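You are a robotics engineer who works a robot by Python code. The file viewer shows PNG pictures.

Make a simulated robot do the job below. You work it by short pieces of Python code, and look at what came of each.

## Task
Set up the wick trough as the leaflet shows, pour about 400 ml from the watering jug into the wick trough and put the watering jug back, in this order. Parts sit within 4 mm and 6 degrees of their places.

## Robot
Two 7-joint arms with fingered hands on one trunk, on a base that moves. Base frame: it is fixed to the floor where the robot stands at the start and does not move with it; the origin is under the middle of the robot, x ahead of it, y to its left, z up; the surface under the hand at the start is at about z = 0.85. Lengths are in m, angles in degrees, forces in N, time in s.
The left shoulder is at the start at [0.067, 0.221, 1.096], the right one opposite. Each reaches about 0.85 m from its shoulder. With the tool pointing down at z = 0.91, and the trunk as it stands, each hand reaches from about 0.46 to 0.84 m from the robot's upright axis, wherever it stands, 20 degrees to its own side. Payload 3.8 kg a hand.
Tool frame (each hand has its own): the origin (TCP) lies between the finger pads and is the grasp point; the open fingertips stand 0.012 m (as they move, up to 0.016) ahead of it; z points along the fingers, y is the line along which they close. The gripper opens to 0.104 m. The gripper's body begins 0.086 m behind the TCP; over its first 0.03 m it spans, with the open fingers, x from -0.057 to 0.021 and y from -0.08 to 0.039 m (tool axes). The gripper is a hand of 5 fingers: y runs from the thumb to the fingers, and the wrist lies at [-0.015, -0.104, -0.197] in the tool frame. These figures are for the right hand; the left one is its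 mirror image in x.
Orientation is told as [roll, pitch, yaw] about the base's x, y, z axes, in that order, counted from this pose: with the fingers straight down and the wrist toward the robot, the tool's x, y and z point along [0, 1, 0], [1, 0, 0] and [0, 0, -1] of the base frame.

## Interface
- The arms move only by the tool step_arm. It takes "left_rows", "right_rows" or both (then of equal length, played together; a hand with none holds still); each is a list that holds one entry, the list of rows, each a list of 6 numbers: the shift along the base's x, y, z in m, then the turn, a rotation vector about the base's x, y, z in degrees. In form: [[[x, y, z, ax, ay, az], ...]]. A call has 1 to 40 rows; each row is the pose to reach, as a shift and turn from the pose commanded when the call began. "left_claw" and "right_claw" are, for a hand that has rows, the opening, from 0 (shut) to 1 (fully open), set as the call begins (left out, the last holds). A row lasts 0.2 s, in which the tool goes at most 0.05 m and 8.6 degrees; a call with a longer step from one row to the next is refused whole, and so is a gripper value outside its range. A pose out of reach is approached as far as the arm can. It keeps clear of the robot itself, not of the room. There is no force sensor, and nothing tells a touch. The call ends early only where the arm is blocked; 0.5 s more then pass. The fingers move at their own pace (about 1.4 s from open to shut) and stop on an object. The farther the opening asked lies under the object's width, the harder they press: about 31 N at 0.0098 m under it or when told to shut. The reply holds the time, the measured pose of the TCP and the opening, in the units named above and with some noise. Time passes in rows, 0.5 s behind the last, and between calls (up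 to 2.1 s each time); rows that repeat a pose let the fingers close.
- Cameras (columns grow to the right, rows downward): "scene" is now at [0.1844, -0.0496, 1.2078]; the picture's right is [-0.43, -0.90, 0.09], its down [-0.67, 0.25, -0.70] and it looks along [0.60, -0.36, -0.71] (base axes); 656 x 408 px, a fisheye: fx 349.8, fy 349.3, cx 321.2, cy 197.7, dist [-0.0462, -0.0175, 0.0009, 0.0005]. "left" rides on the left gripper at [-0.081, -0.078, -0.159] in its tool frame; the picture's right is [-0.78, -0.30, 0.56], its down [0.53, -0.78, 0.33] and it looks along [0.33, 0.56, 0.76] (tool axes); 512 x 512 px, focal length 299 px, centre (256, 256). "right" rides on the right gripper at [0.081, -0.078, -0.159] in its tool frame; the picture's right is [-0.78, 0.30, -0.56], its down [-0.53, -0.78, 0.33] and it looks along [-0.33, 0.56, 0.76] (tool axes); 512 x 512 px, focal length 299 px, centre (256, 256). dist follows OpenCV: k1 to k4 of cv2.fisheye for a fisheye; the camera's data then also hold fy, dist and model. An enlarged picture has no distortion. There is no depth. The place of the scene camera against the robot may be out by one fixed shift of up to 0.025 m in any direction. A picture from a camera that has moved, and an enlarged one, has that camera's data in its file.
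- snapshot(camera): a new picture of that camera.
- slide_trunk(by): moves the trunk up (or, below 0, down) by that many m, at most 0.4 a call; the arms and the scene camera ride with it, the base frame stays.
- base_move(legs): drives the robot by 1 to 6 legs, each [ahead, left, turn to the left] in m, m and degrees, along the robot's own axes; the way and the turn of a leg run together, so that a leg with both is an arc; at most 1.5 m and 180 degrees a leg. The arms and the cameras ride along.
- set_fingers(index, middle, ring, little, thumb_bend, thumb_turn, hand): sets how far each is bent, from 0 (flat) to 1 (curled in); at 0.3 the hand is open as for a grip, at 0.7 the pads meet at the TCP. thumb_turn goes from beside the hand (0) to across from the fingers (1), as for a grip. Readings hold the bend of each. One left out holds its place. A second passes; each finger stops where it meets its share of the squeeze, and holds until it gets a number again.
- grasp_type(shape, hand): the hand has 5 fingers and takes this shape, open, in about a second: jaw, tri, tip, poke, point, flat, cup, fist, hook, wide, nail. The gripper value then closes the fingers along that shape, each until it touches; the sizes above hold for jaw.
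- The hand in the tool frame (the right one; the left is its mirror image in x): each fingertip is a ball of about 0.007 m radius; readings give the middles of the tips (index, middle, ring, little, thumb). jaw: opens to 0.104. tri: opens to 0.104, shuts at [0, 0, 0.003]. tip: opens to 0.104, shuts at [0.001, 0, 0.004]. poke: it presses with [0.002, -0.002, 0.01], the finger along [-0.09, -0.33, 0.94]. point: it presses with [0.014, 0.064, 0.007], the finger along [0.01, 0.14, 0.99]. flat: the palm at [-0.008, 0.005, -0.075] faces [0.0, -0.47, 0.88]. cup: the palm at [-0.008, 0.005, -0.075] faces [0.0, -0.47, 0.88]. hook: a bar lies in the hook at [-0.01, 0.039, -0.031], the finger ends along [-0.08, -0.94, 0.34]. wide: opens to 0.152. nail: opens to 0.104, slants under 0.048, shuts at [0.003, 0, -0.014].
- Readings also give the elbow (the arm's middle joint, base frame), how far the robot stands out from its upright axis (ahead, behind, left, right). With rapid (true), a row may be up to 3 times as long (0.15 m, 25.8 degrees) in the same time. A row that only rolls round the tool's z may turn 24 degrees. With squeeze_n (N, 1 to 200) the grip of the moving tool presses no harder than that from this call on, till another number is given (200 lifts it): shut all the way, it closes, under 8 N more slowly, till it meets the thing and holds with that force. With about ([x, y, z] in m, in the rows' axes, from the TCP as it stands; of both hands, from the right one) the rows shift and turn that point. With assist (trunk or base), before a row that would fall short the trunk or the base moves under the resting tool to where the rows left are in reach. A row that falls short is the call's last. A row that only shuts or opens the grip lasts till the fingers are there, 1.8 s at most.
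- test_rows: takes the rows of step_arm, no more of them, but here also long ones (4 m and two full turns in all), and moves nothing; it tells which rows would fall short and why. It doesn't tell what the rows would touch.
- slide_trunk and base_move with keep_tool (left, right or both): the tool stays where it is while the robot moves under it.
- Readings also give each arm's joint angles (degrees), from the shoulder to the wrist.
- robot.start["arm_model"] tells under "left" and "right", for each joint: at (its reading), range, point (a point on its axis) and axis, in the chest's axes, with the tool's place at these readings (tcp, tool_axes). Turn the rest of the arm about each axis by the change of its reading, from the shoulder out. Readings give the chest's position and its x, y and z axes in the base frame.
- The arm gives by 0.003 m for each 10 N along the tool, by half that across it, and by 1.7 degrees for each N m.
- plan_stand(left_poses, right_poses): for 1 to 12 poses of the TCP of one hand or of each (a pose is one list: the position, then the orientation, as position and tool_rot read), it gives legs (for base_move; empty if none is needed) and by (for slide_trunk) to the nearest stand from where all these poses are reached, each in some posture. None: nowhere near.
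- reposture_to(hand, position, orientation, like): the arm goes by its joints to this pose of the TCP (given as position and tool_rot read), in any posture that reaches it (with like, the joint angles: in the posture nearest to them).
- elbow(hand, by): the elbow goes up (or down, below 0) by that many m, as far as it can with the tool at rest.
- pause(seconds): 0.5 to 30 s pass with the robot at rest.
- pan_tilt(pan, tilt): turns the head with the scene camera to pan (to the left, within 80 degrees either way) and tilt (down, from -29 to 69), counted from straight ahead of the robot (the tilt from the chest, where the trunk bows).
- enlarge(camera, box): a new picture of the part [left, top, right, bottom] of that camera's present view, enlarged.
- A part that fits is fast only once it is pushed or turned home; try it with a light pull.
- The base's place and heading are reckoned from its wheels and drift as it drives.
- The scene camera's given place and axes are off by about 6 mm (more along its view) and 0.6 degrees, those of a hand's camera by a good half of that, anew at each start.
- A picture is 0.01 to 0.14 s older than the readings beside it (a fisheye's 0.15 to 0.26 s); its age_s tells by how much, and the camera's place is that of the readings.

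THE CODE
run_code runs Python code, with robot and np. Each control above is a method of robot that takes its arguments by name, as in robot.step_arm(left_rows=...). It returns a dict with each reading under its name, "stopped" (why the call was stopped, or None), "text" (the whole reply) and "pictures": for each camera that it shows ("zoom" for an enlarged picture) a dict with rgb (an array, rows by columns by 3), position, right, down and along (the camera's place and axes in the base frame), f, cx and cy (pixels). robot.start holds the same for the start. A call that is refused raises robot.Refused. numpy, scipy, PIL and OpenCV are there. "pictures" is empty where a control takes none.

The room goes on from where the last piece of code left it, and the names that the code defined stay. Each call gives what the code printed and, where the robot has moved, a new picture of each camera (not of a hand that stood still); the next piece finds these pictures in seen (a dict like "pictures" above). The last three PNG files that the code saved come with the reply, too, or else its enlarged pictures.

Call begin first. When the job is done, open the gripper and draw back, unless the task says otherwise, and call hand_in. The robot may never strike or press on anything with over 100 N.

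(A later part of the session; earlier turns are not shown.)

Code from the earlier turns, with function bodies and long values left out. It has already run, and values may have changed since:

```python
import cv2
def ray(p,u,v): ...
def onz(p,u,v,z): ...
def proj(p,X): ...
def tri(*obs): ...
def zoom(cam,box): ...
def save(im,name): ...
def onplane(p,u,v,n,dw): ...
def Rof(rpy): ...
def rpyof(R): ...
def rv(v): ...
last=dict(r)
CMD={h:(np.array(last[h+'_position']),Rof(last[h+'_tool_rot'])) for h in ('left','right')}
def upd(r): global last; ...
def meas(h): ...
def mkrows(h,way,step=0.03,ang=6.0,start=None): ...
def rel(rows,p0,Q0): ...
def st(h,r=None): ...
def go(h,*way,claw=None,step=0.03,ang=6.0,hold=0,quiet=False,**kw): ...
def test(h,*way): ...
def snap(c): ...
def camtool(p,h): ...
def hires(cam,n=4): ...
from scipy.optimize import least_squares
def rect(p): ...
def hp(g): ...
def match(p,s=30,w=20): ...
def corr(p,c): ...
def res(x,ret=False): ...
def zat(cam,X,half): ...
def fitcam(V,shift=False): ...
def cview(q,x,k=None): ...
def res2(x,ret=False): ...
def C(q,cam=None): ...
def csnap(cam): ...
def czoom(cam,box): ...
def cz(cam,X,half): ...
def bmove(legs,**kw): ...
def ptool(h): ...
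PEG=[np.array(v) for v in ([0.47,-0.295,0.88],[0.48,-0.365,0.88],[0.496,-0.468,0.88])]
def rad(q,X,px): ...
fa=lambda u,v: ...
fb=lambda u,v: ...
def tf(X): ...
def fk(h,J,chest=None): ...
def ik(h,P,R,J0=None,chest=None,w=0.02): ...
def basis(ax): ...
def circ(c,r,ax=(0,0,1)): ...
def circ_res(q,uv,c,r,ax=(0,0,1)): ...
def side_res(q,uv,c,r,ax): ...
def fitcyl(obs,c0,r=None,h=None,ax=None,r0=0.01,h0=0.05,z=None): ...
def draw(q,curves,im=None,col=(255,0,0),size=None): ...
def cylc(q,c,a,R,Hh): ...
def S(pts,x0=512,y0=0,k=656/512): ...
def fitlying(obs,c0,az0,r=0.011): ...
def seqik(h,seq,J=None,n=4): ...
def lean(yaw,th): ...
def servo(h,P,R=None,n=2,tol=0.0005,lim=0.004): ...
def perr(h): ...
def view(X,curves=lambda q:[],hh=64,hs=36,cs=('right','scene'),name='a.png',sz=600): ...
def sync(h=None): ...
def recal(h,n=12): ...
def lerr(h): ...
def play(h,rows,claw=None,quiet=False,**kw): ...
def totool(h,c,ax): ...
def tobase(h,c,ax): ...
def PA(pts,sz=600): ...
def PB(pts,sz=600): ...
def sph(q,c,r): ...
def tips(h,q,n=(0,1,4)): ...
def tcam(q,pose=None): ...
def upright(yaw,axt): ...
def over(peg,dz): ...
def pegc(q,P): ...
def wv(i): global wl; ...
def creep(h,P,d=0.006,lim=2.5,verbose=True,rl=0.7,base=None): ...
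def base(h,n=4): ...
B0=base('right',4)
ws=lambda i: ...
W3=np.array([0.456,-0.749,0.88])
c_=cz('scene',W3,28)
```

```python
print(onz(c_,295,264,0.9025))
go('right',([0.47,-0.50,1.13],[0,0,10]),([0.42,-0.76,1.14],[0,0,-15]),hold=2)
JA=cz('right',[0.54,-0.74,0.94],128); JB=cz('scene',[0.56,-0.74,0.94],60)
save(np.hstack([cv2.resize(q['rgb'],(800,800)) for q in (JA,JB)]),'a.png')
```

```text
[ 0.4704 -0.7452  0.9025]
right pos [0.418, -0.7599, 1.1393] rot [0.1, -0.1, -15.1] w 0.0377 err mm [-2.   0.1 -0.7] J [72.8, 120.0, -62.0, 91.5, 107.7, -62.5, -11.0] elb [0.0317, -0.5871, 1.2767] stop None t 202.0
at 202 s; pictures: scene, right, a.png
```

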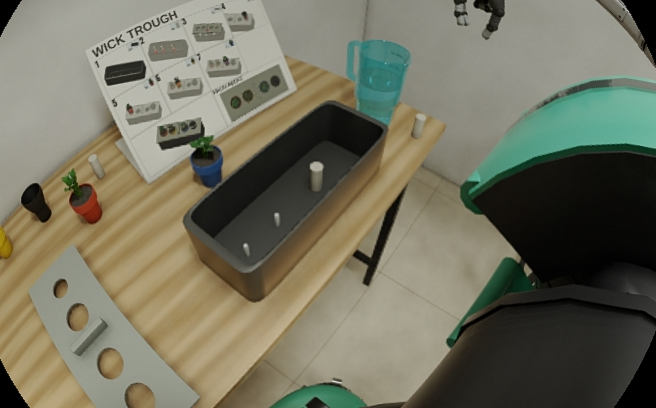

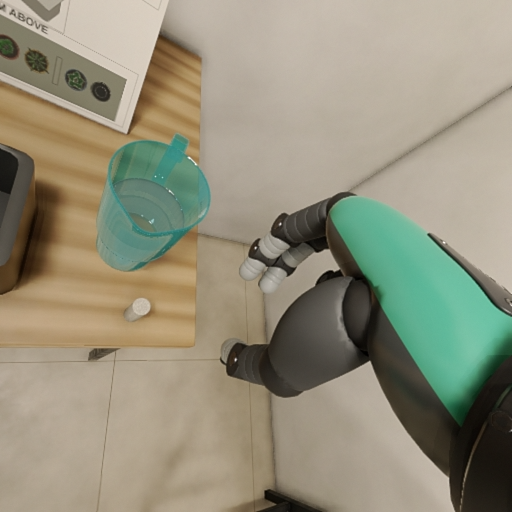

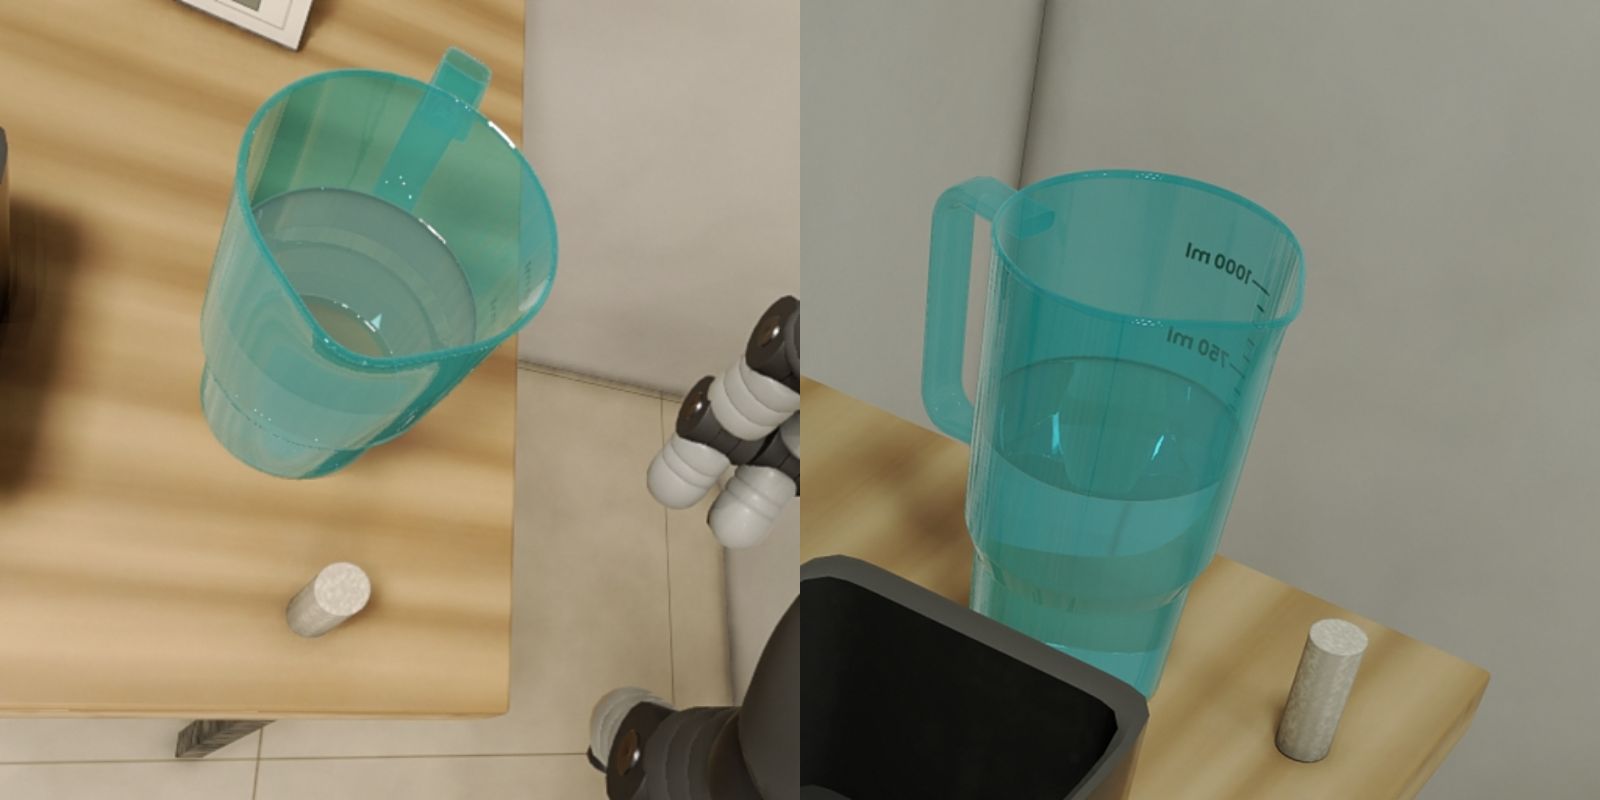

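```python
pa=lambda u,v:PA([(u,v)],800)[0]; pb=lambda u,v:PB([(u,v)],800)[0]
print('wick',tri((JA,*pa(342,588)),(JB,*pb(1338,637))), onz(JA,*pa(342,588),0.9025))
print('spout',tri((JA,*pa(322,347)),(JB,*pb(1290,321))))
print('handle top',tri((JA,*pa(468,62)),(JB,*pb(960,190))))
def fitcirc(obs,c0,r0,z=None,r=None):
    def f(x):
        c=np.r_[x[:2],z if z is not None else x[2]]
        return np.r_[[circ_res(q,uv,c,r or x[3])*1000 for q,pts in obs for uv in pts],(x-np.r_[c0,r0])*1]
    s=least_squares(f,np.r_[c0,r0]); c=np.r_[s.x[:2],z if z is not None else s.x[2]]; print(c,'r',round(r or s.x[3],4),'res',s.fun[:-4].round(1)); return c,(r or s.x[3])
rim=fitcirc([(JA,PA([(237,170),(270,103),(360,69),(460,97),(530,170),(558,250),(535,315)],800)),(JB,PB([(993,230),(1030,183),(1130,169),(1230,193),(1295,240),(1040,294)],800))],[0.58,-0.73,1.03],0.055)
wat=fitcirc([(JA,PA([(270,198),(330,188),(420,217),(470,285)],800)),(JB,PB([(1010,372),(1080,356),(1180,372),(1230,403),(1130,500),(1200,491),(1010,464)],800))],[0.58,-0.73,0.95],0.05)
bot=fitcirc([(JA,PA([(201,395),(230,452),(300,478),(345,468)],800))],[0.58,-0.73,0.85],0.04,z=0.85)
print('table corner',onz(JA,*pa(507,713),0.85),onz(JA,*pa(100,712),0.85))
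```

```text
wick (array([ 0.4699, -0.7442,  0.9029]), [0.0001, 0.0001]) [ 0.4698 -0.7443  0.9025]
spout (array([ 0.5004, -0.6959,  1.0334]), [0.0013, 0.0013])
handle top (array([ 0.6571, -0.7176,  1.0101]), [0.0006, 0.0006])
[ 0.567  -0.7102  1.0273] r 0.0533 res [ 0.4 -1.  -0.2  0.6 -1.2 -0.1  0.3 -0.3  1.1  1.   0.1 -0.4  1. ]
[ 0.5662 -0.7104  0.96  ] r 0.0491 res [ 0.  -0.5  0.8 -0.5 -0.1 -0.5  0.1  0.5 -0.3 -0.2  0.5]
[ 0.5686 -0.711   0.85  ] r 0.041 res [-0.1  0.1 -0.2  0.1]
table corner [ 0.4433 -0.8447  0.85  ] [ 0.4149 -0.6785  0.85  ]
at 202 s; pictures: none, as the robot has not moved
```

```python
JUGC=np.array([0.567,-0.7103,0.85])
WK=np.array([0.4699,-0.7443,0.8495]); wl=(WK,np.array([0,0,1.]),0.011,0.053)
test('right',([0.41,-0.785,1.08],[0,0,-42]),([0.41,-0.785,0.94],None),([0.47,-0.744,0.93],None),([0.47,-0.744,0.89],None))
go('right',([0.41,-0.785,1.08],[0,0,-42]),([0.41,-0.785,0.94],None),claw=0.46,hold=1)
go('right',([0.4699,-0.7443,0.935],None),step=0.012,hold=2)
a,b=view(WK+[0,0,0.05],lambda q:cylc(q,*wl),hh=70,hs=45)
```

```text
every row is in reach
right fingertips at the last pose, as now bent (base frame): [[0.495, -0.755, 0.886], [0.484, -0.768, 0.886], [0.448, -0.758, 0.945], [0.439, -0.765, 0.952], [0.45, -0.726, 0.887]]
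right pos [0.4106, -0.7858, 0.9394] rot [0.1, 0.1, -42.1] w 0.046 err mm [ 0.6 -0.8 -0.6] J [60.2, 116.6, -85.1, 97.8, 77.0, -30.4, 39.4] elb [0.0586, -0.5934, 1.2798] stop None t 204.6
right pos [0.4677, -0.7438, 0.9362] rot [0.1, 0.2, -42.1] w 0.046 err mm [-2.2  0.5  1.2] J [59.9, 109.2, -80.1, 99.8, 66.0, -37.9, 52.5] elb [0.0886, -0.6057, 1.2622] stop None t 206.5
at 207 s; pictures: scene, right, a.png
```

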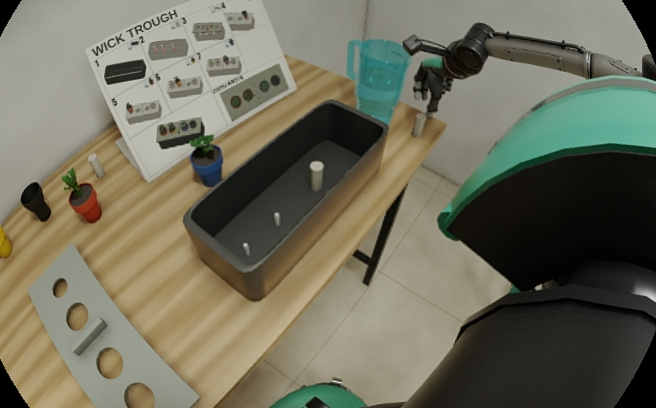

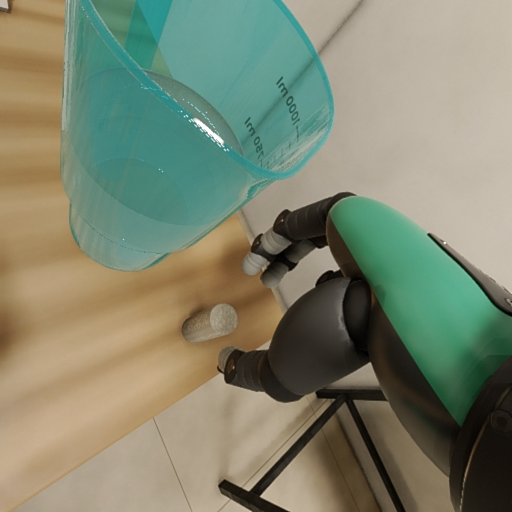

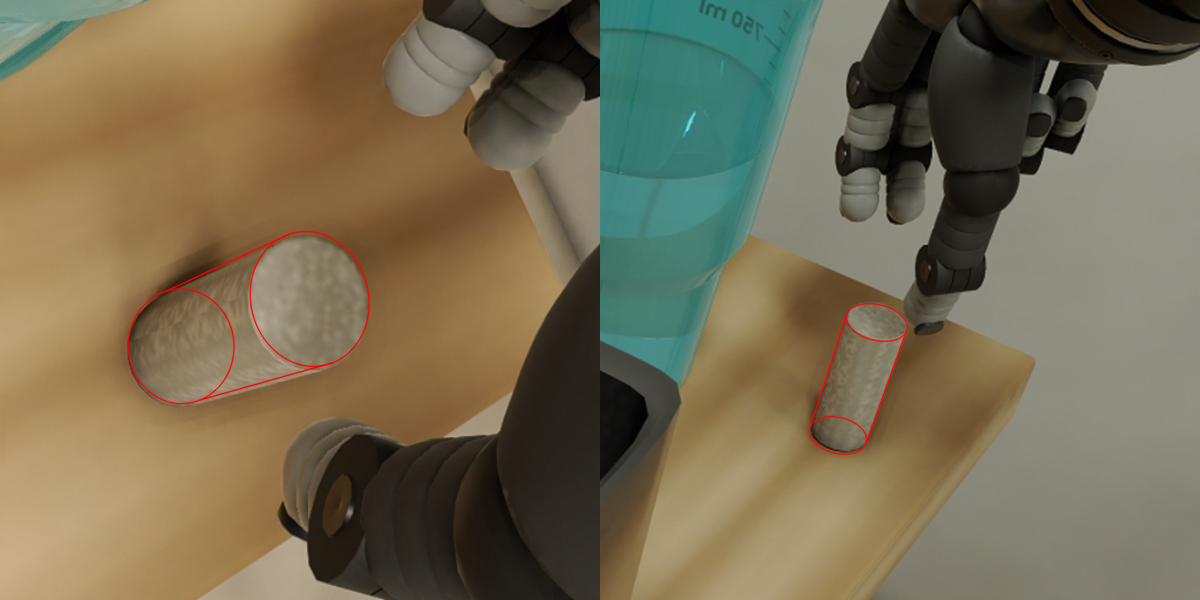

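```python
creep('right',[0.4703,-0.7445,0.916],0.007,base=base('right',2))
a,b=view(WK+[0,0,0.05],lambda q:cylc(q,*wl),hh=70,hs=45)
```

```text
[ 0.47   -0.7444  0.9287] de [-0.4  0.6  0.1] dr [ 0.   -0.08  0.03] w 0.046
   [ 0.4702 -0.7444  0.9223] de [ 1.  -0.9  0.9] dr [-0.    0.   -0.08] w 0.046
   [ 0.4703 -0.7445  0.916 ] de [-0.3  0.2 -0.2] dr [-0.03  0.01  0.05] w 0.046
at 208 s; pictures: scene, right, a.png
```

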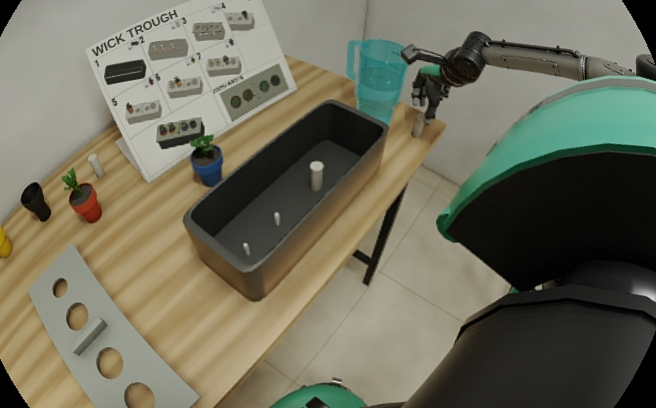

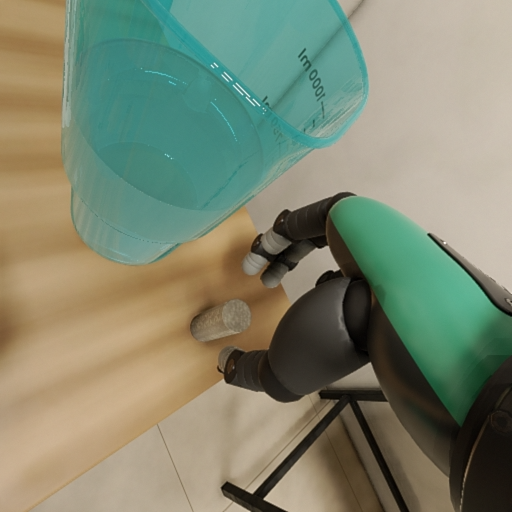

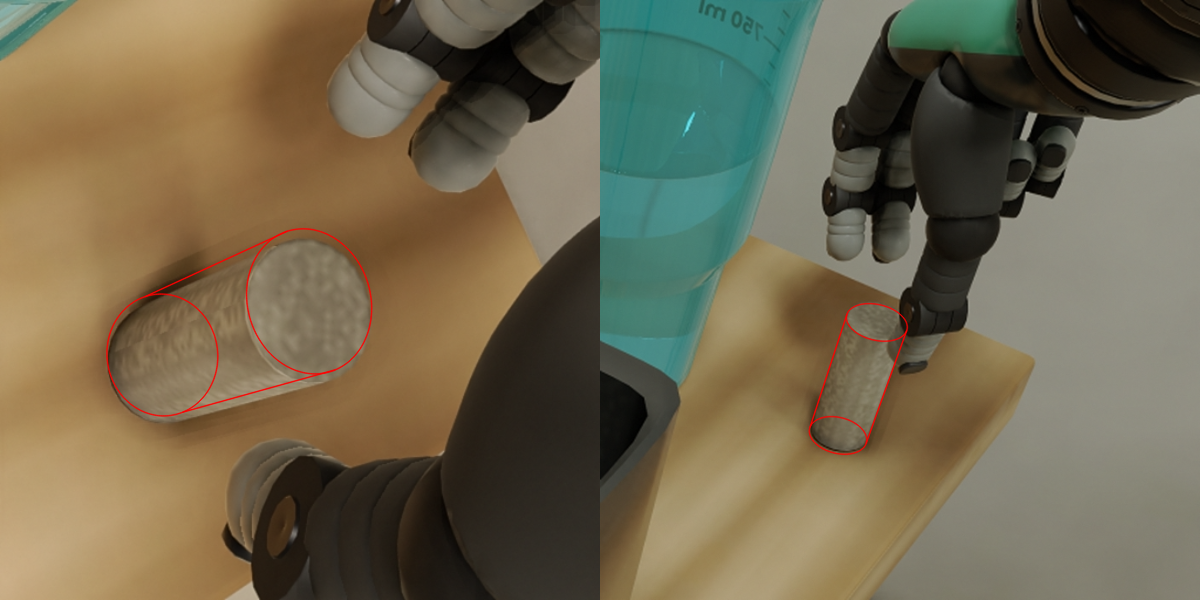

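```python
creep('right',[0.4703,-0.7445,0.892],0.006)
WG=(np.array([-0.0005,0.0,0.0425]),np.array([0,0,-1.]))
wl=(*tobase('right',*WG),0.011,0.053)
def hv(h,X,curves,hh=64,name='a.png',hs=40):
    a=tcam(cz(h,X,hh)); b=cz('scene',X,hs)
    save(np.hstack([draw(q,curves(q),cv2.resize(q['rgb'],(600,600))) for q in (a,b)]),name); return a,b
a,b=hv('right',WK+[0,0,0.04],lambda q:cylc(q,*wl))
```

```text
[ 0.4703 -0.7445  0.91  ] de [ 0.1 -1.   0.3] dr [ 0.05 -0.   -0.13] w 0.046
   [ 0.4703 -0.7445  0.904 ] de [ 0.3 -0.8  0.6] dr [ 0.1   0.01 -0.11] w 0.046
   [ 0.4703 -0.7445  0.898 ] de [ 0.7 -1.7 -0.3] dr [0.02 0.05 0.08] w 0.046
   [ 0.4703 -0.7445  0.892 ] de [ 1.5 -2.  -0.5] dr [ 0.09  0.09 -0.06] w 0.046
contact?
at 211 s; pictures: scene, right, a.png
```

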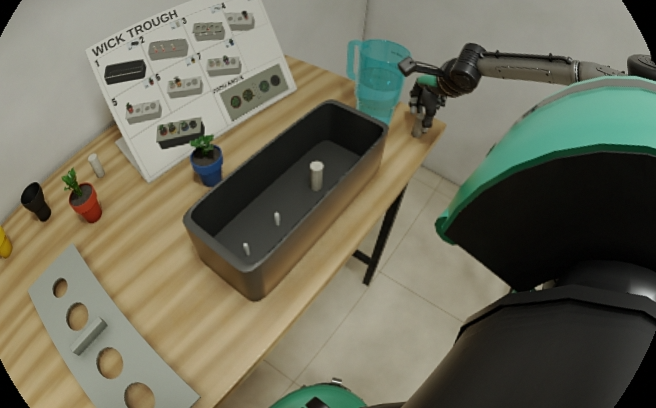

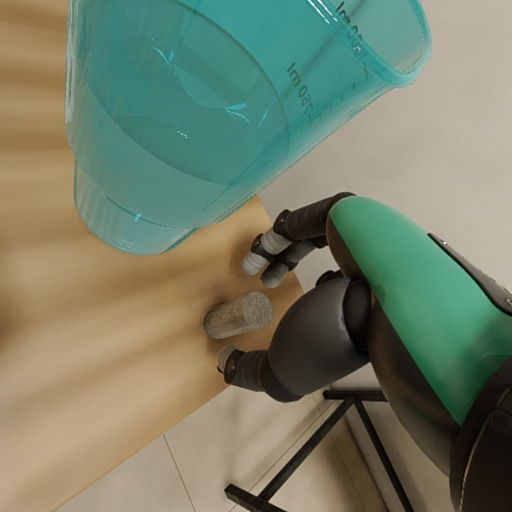

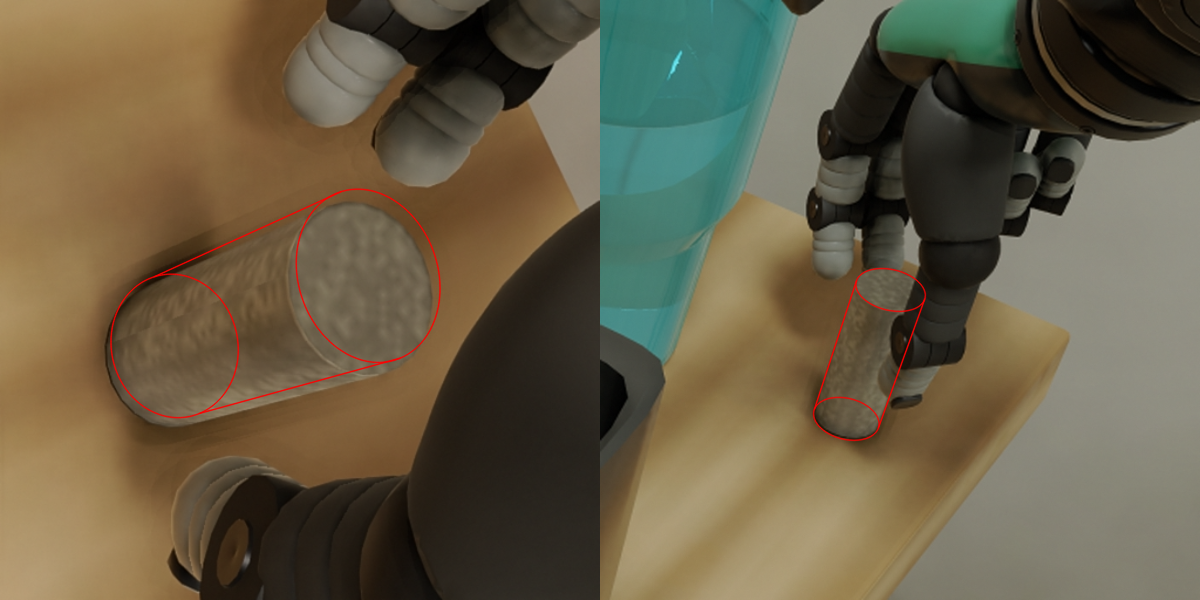

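```python
P,Q=CMD['right']; go('right',(P+Q@[0.0003,-0.0016,0],None),hold=1,quiet=True)
go('right',(None,None),claw=0.0,hold=8,squeeze_n=15)
print(last['right_fingertips'])
P=CMD['right'][0]
go('right',(P+[0,0,0.008],None,0.004),(P+[0,0,0.025],None,0.01),hold=2)
wl=(*tobase('right',*WG),0.011,0.053)
a,b=hv('right',wl[0]+[0,0,0.035],lambda q:cylc(q,*wl)); pose_=CMD['right']
```

```text
right pos [0.4681, -0.7448, 0.8931] rot [0.0, 0.2, -42.0] w 0.0134 err mm [-1.2 -1.6  1.1] J [57.7, 105.6, -84.2, 97.0, 60.2, -32.9, 58.6] elb [0.1048, -0.612, 1.2529] stop None t 214.1
[[0.0088, 0.0148, 0.0043], [-0.0077, 0.0127, 0.0035], [-0.0253, -0.0056, -0.0653], [-0.037, -0.006, -0.0708], [0.0001, -0.0151, 0.0027]]
right pos [0.4678, -0.7439, 0.9186] rot [0.0, 0.1, -42.0] w 0.0133 err mm [-1.5 -0.7  1.6] J [61.0, 107.8, -83.3, 99.0, 63.3, -36.4, 54.8] elb [0.0942, -0.6069, 1.255] stop None t 215.6
at 216 s; pictures: scene, right, a.png
```

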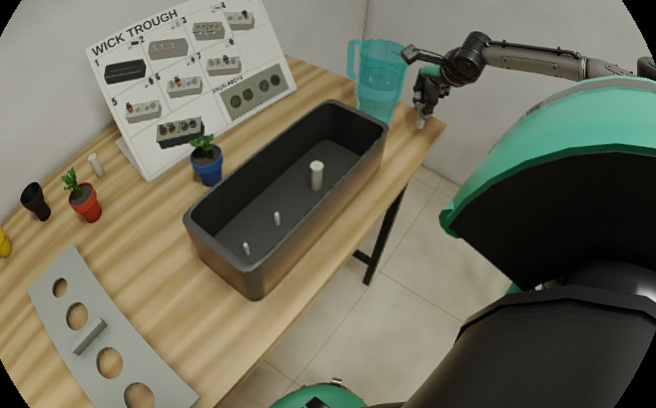

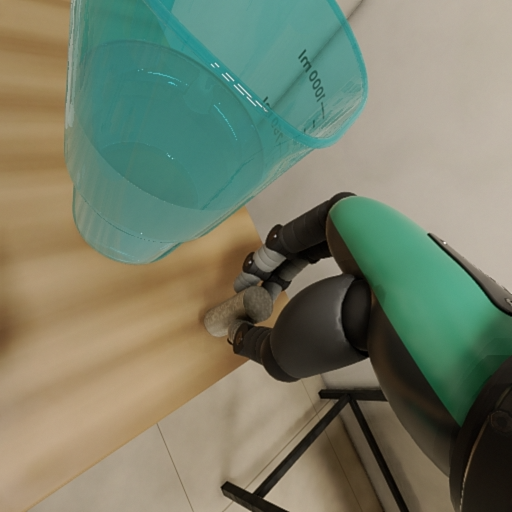

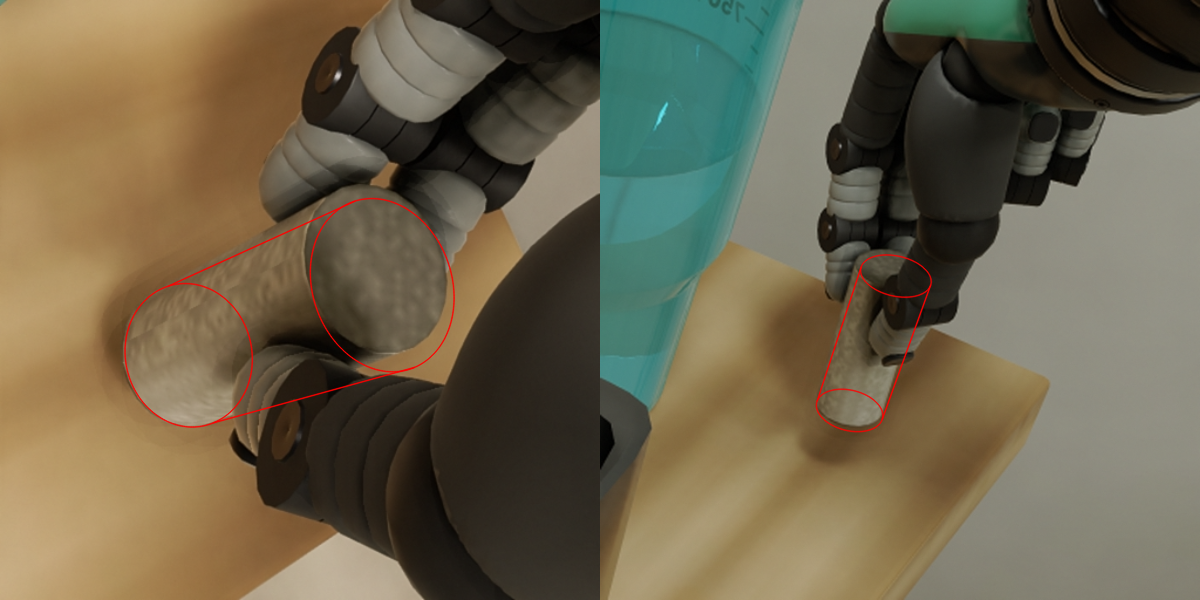

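```python
WT=(WG[0].copy(),WG[1].copy()); Ri=upright(14,WT[1])
mid=(PEG[1]+PEG[2])/2
way=[([0.42,-0.775,0.945],None,0.015),([0.42,-0.775,1.10],None),([0.46,-0.55,1.11],Ri),(over(mid,0.11),Ri),(over(mid,0.06),Ri,0.015),(over(PEG[1],0.05),Ri,0.015)]
r=test('right',*way,(over(PEG[1],-0.03),Ri))
assert 'every row' in r['text']
go('right',*way,hold=2)
creep('right',over(PEG[1],0.031),0.007,base=base('right',1),lim=3.5)
def wv(i,hh=60):
    global wl
    wl=(*tobase('right',*WT),0.011,0.053); X=(PEG[i]+wl[0])/2+[0,0,0.02]
    a=tcam(cz('right',X,hh)); b=cz('scene',X,32)
    save(np.hstack([cv2.resize(q['rgb'],(600,600)) for q in (a,b)]),'b.png')
    save(np.hstack([draw(q,cylc(q,*wl)+pegc(q,PEG[i]),cv2.resize(q['rgb'],(600,600))) for q in (a,b)]),'a.png'); return a,b
a,b=wv(1)
```

```text
every row is in reach
right fingertips at the last pose, as now bent (base frame): [[0.499, -0.355, 0.894], [0.501, -0.372, 0.894], [0.487, -0.393, 0.963], [0.49, -0.405, 0.968], [0.472, -0.371, 0.895]]
right pos [0.4868, -0.3676, 0.9787] rot [0.1, 0.0, 14.0] w 0.014 err mm [ 0.3 -0.6  1.2] J [59.8, 97.8, -67.1, 140.9, 60.4, -49.1, 41.4] elb [0.1384, -0.6131, 1.2384] stop None t 223.3
   [ 0.4865 -0.367   0.9712] de [ 0.6 -0.1 -0.6] dr [ 0.02 -0.08 -0.11] w 0.014
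   [ 0.4865 -0.367   0.9649] de [-1.1 -0.4 -0.7] dr [ 0.08 -0.17  0.03] w 0.0139
   [ 0.4865 -0.367   0.9585] de [ 0.   0.6 -0.5] dr [ 0.06 -0.15 -0.01] w 0.0134
at 225 s; pictures: scene, right, b.png, a.png
```

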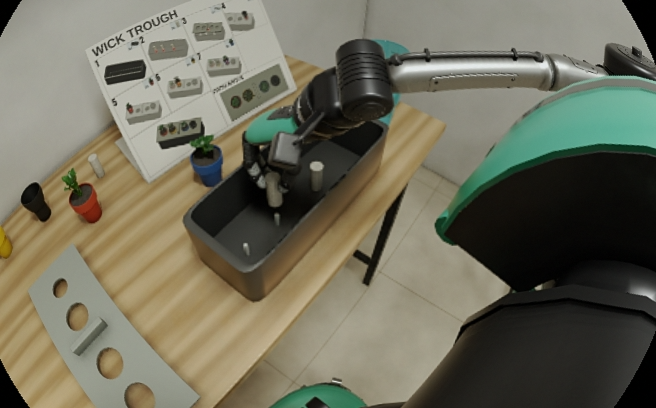

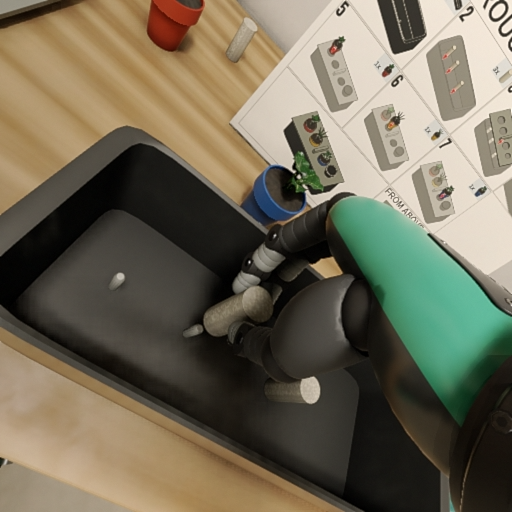

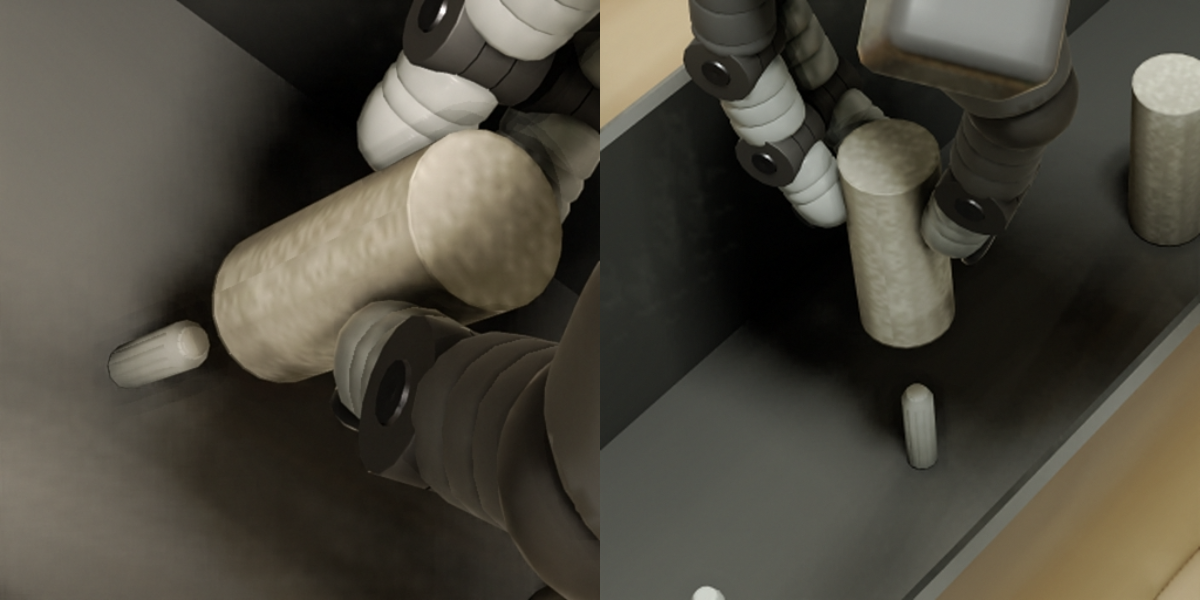

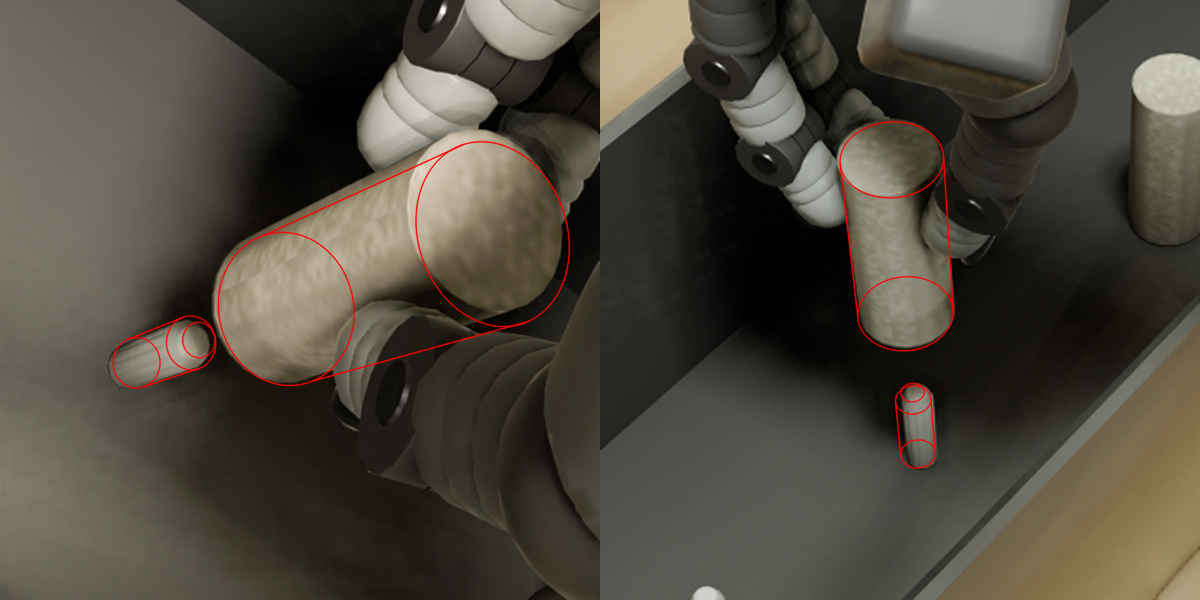

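```python
w=fitcyl([(a,'top',PA([(407,205),(475,130),(562,235),(505,309),(432,274),(530,160),(425,150)])),(a,'side',PA([(300,210),(350,184),(315,377)])),(a,'bot',PA([(213,303),(228,256),(230,356),(280,382)]))],wl[0],r=0.011,h=0.053,z=wl[0][2]+0.0005)
WT=totool('right',w[0],w[1]); print(WT)
pg=onz(a,*PA([(192,344)])[0],0.8845); print(pg,PEG[1])
def lat(q,uv,X):
    o,d=ray(q,*uv); n=np.cross(d,[0,0,1.]); n/=np.linalg.norm(n); return n,(o-X)@n*1000
print('scene lateral: wick',lat(b,PB([(908,315)])[0],w[0]),'peg',lat(b,PB([(917,392)])[0],pg))
```

```text
bottom [ 0.486  -0.3665  0.9165] top [ 0.4869 -0.3654  0.9695] tilt deg [0.9241 1.2069] r 0.011 h 0.053 rms mm 0.16
(array([ 0.0006, -0.0003,  0.042 ]), array([ 0.0165,  0.0207, -0.9996]))
[ 0.4855 -0.367   0.8845] [ 0.4866 -0.3674  0.885 ]
scene lateral: wick (array([-0.5837, -0.812 ,  0.    ]), np.float64(0.9474567645622937)) peg (array([-0.5851, -0.811 ,  0.    ]), np.float64(0.7671742603745553))
at 225 s; pictures: none, as the robot has not moved
```

```python
PEG[1]=pg; Ri=upright(14,WT[1])
go('right',(over(PEG[1],0.028),Ri),hold=1,quiet=True)
creep('right',over(PEG[1],0.003),0.007,lim=3.2)
B0=base('right',3)
ok=creep('right',over(PEG[1],-0.012),0.003,base=B0,lim=3)
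a,b=wv(1)
```

```text
[ 0.4853 -0.3684  0.9482] de [-0.7  0.4  0.3] dr [-0.13  0.01 -0.  ] w 0.0133
   [ 0.4853 -0.3684  0.942 ] de [-0.9  0.6  0.4] dr [-0.15 -0.03 -0.06] w 0.0133
   [ 0.4853 -0.3684  0.9357] de [ 0.2 -0.2 -0.5] dr [-0.11  0.05 -0.04] w 0.0135
   [ 0.4853 -0.3684  0.9295] de [-0.1 -0.  -0.8] dr [-0.08 -0.07  0.02] w 0.0135
   [ 0.4853 -0.3684  0.9265] de [0.6 0.4 1.7] dr [-0.01  0.01  0.11] w 0.0135
   [ 0.4853 -0.3684  0.9235] de [0.2 0.1 1.2] dr [0.   0.02 0.08] w 0.0135
   [ 0.4853 -0.3684  0.9205] de [ 0.2 -0.2  1.2] dr [-0.11 -0.06 -0.01] w 0.0134
   [ 0.4853 -0.3684  0.9175] de [-0.   0.1  1. ] dr [-0.11 -0.02 -0.03] w 0.0136
   [ 0.4853 -0.3684  0.9145] de [ 0.4 -1.   0.5] dr [-0.06 -0.    0.05] w 0.0136
at 232 s; pictures: scene, right, b.png, a.png
```

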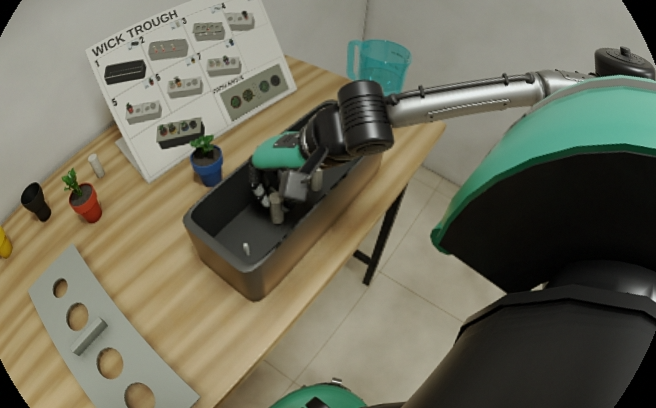

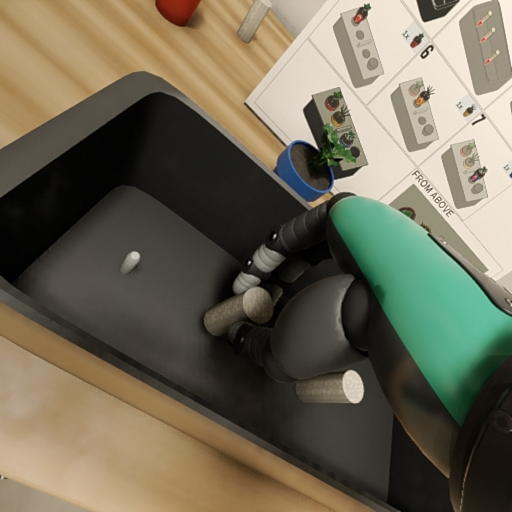

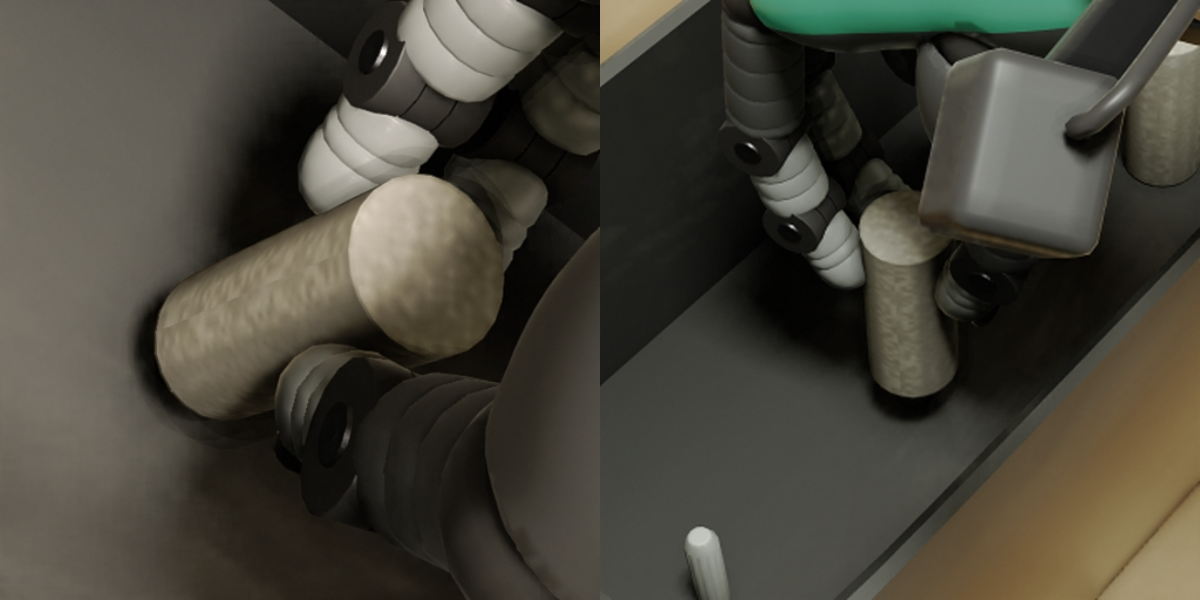

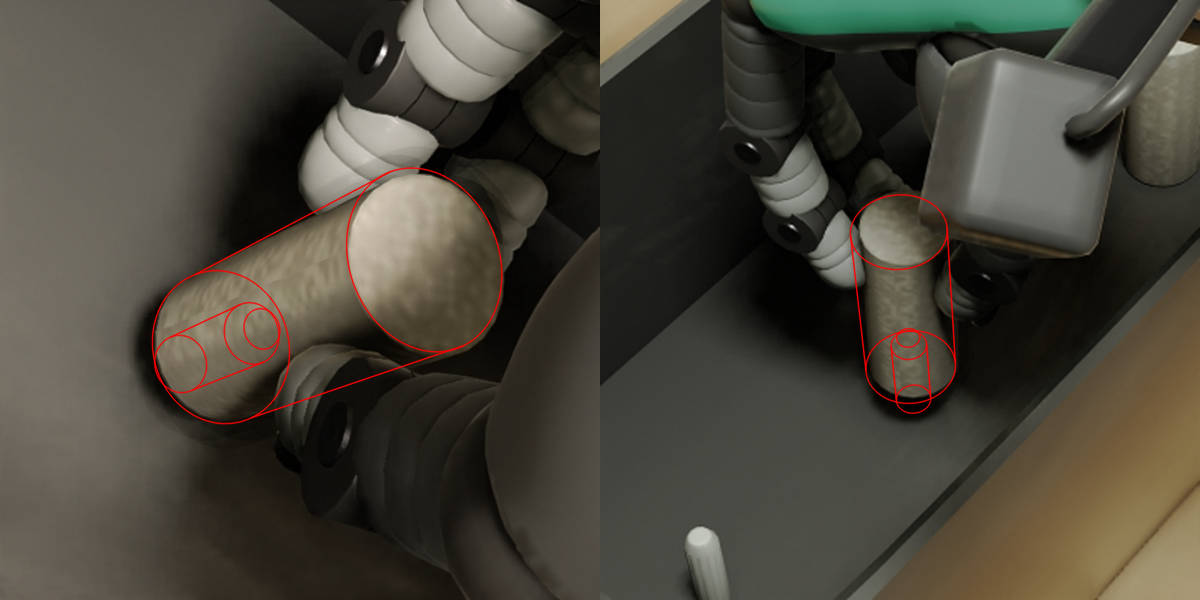

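```python
B0=base('right',4)
creep('right',over(PEG[1],-0.027),0.003,base=B0,lim=3.2)
creep('right',over(PEG[1],-0.035),0.002,base=B0,lim=3.5)
print(CMD['right'][0], last['right_position'])
if last['right_position'][2]<0.9:
    go('right',(over(PEG[1],-0.030),None),hold=1,quiet=True)
    go('right',(None,None),claw=0.36,hold=6)
    go('right',(over(PEG[1],0.0),None,0.008),(over(PEG[1],0.03),None,0.015),(over(mid,0.06),None,0.02),(over(mid,0.12),None,0.02),hold=2)
a,b=view((PEG[1]+PEG[2])/2,lambda q:cylc(q,*ws(2))+cylc(q,*ws(1)),hh=90,hs=45)
```

```text
[ 0.4853 -0.3684  0.9115] de [ 0.2 -0.5  0.5] dr [ 0.02 -0.05  0.14] w 0.0128
   [ 0.4853 -0.3684  0.9085] de [-0.5  0.1 -0.3] dr [ 0.03  0.1  -0.09] w 0.0128
   [ 0.4853 -0.3684  0.9055] de [-0.   0.1 -0.1] dr [ 0.03 -0.02  0.07] w 0.0128
   [ 0.4853 -0.3684  0.9025] de [-0.5  1.8  0.8] dr [-0.03 -0.06 -0.06] w 0.0128
   [ 0.4853 -0.3684  0.8995] de [-0.3  0.1  0.1] dr [ 0.01 -0.09  0.09] w 0.0128
   [ 0.4853 -0.3684  0.8975] de [-0.4  0.2  1.5] dr [-0.05 -0.05 -0.  ] w 0.0128
   [ 0.4853 -0.3684  0.8955] de [-0.8  0.7  2.1] dr [-0.03 -0.11 -0.05] w 0.0128
   [ 0.4853 -0.3684  0.8935] de [0.1 1.2 3.6] dr [-0.04 -0.27 -0.02] w 0.0128
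contact?
[ 0.4853 -0.3684  0.8935] [0.4851, -0.3675, 0.8978]
right pos [0.4836, -0.3674, 0.8978] rot [0.9, -1.2, 14.2] w 0.0373 err mm [-1.7  1.   1.3] J [51.3, 93.8, -75.8, 136.4, 39.5, -39.1, 52.0] elb [0.1531, -0.6105, 1.2177] stop None t 240.0
right pos [0.4945, -0.4217, 1.0484] rot [0.9, -1.2, 14.2] w 0.0373 err mm [-0.7 -1.7  2. ] J [67.0, 106.9, -62.1, 135.8, 84.2, -49.4, 21.9] elb [0.0974, -0.6088, 1.2614] stop None t 243.3
at 243 s; pictures: scene, right, a.png
```

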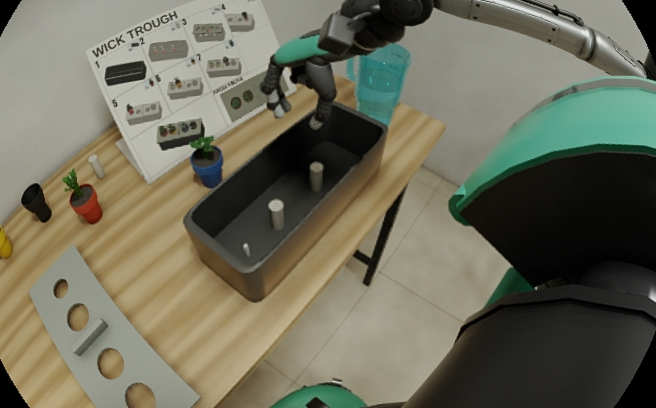

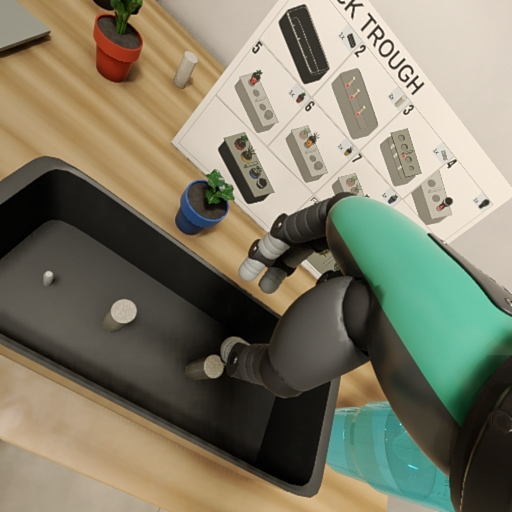

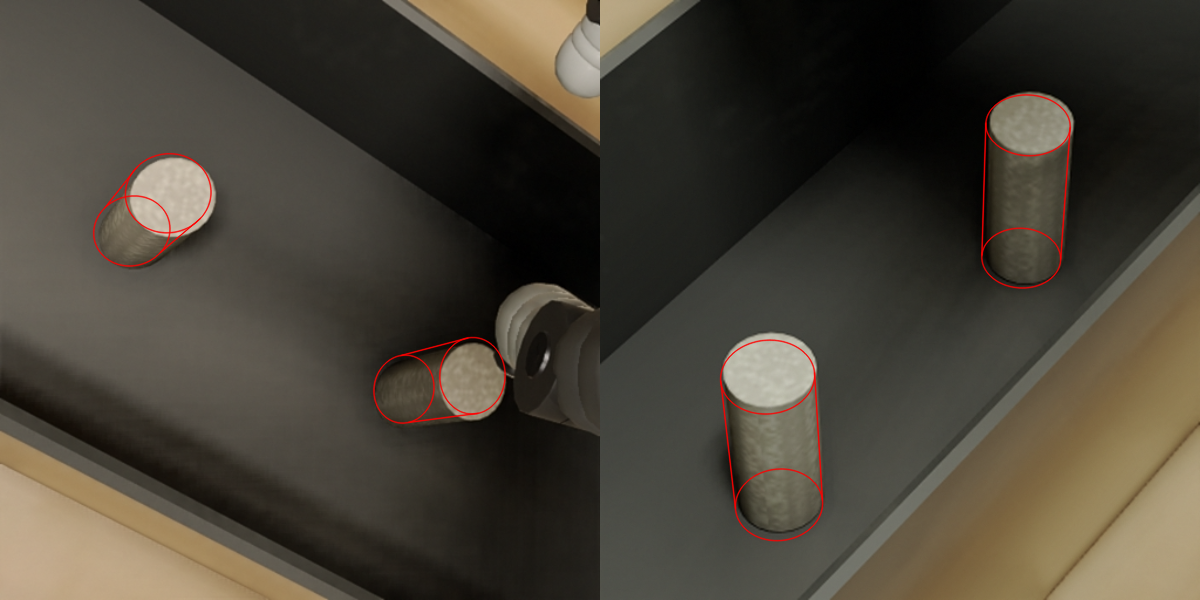

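```python
go('right',([0.55,-0.35,1.10],[0,0,10]),([0.68,-0.17,1.10],[0,0,0]))
r=upd(robot.slide_trunk(by=-0.12,keep_tool='both')); print(r['stopped'],r['chest position'],r['chest axes']); st('right'); st('left')
upd(robot.pan_tilt(pan=-5,tilt=20))
go('right',([0.66,-0.26,1.10],[0,0,10]),hold=2)
WK=np.array([0.846,-0.157,0.8495])
a=cz('right',[0.80,-0.17,0.92],100); b=cz('scene',[0.80,-0.17,0.94],60)
save(np.hstack([cv2.resize(q['rgb'],(800,800)) for q in (a,b)]),'a.png')
```

```text
right pos [0.6779, -0.1724, 1.1005] rot [0.2, 0.0, -0.1] w 0.0373 err mm [-2.1 -2.4  0.5] J [83.3, 30.7, -64.4, 96.4, 50.4, -91.2, 56.1] elb [0.4061, -0.4476, 1.1848] stop None t 246.3
None [0.1431, -0.0992, 1.0959] [[0.9775, 0.0017, -0.2108], [-0.0017, 1.0, -0.0001], [0.2108, 0.0004, 0.9775]]
right pos [0.6795, -0.1714, 1.1008] rot [0.2, 0.0, -0.1] w 0.0373 err mm [-0.5 -1.4  0.8] J [103.5, 26.7, -55.7, 94.7, 58.6, -106.3, 53.9] elb [0.4532, -0.4266, 1.1113] stop None t 248.8
left pos [0.5978, 0.3014, 1.1609] rot [0.0, -0.1, -0.1] w 0.0117 err mm [-1.   1.7  3. ] J [94.7, 68.5, -30.8, 97.1, -103.3, 107.9, -161.6] elb [0.3048, 0.3888, 1.0971] stop None t 248.8
right pos [0.6562, -0.2629, 1.1004] rot [0.1, -0.1, 10.0] w 0.0373 err mm [-3.8 -2.9  0.4] J [99.2, 44.9, -50.3, 104.1, 69.7, -100.2, 39.5] elb [0.405, -0.5104, 1.0954] stop None t 251.6
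at 252 s; pictures: scene, right, a.png
```

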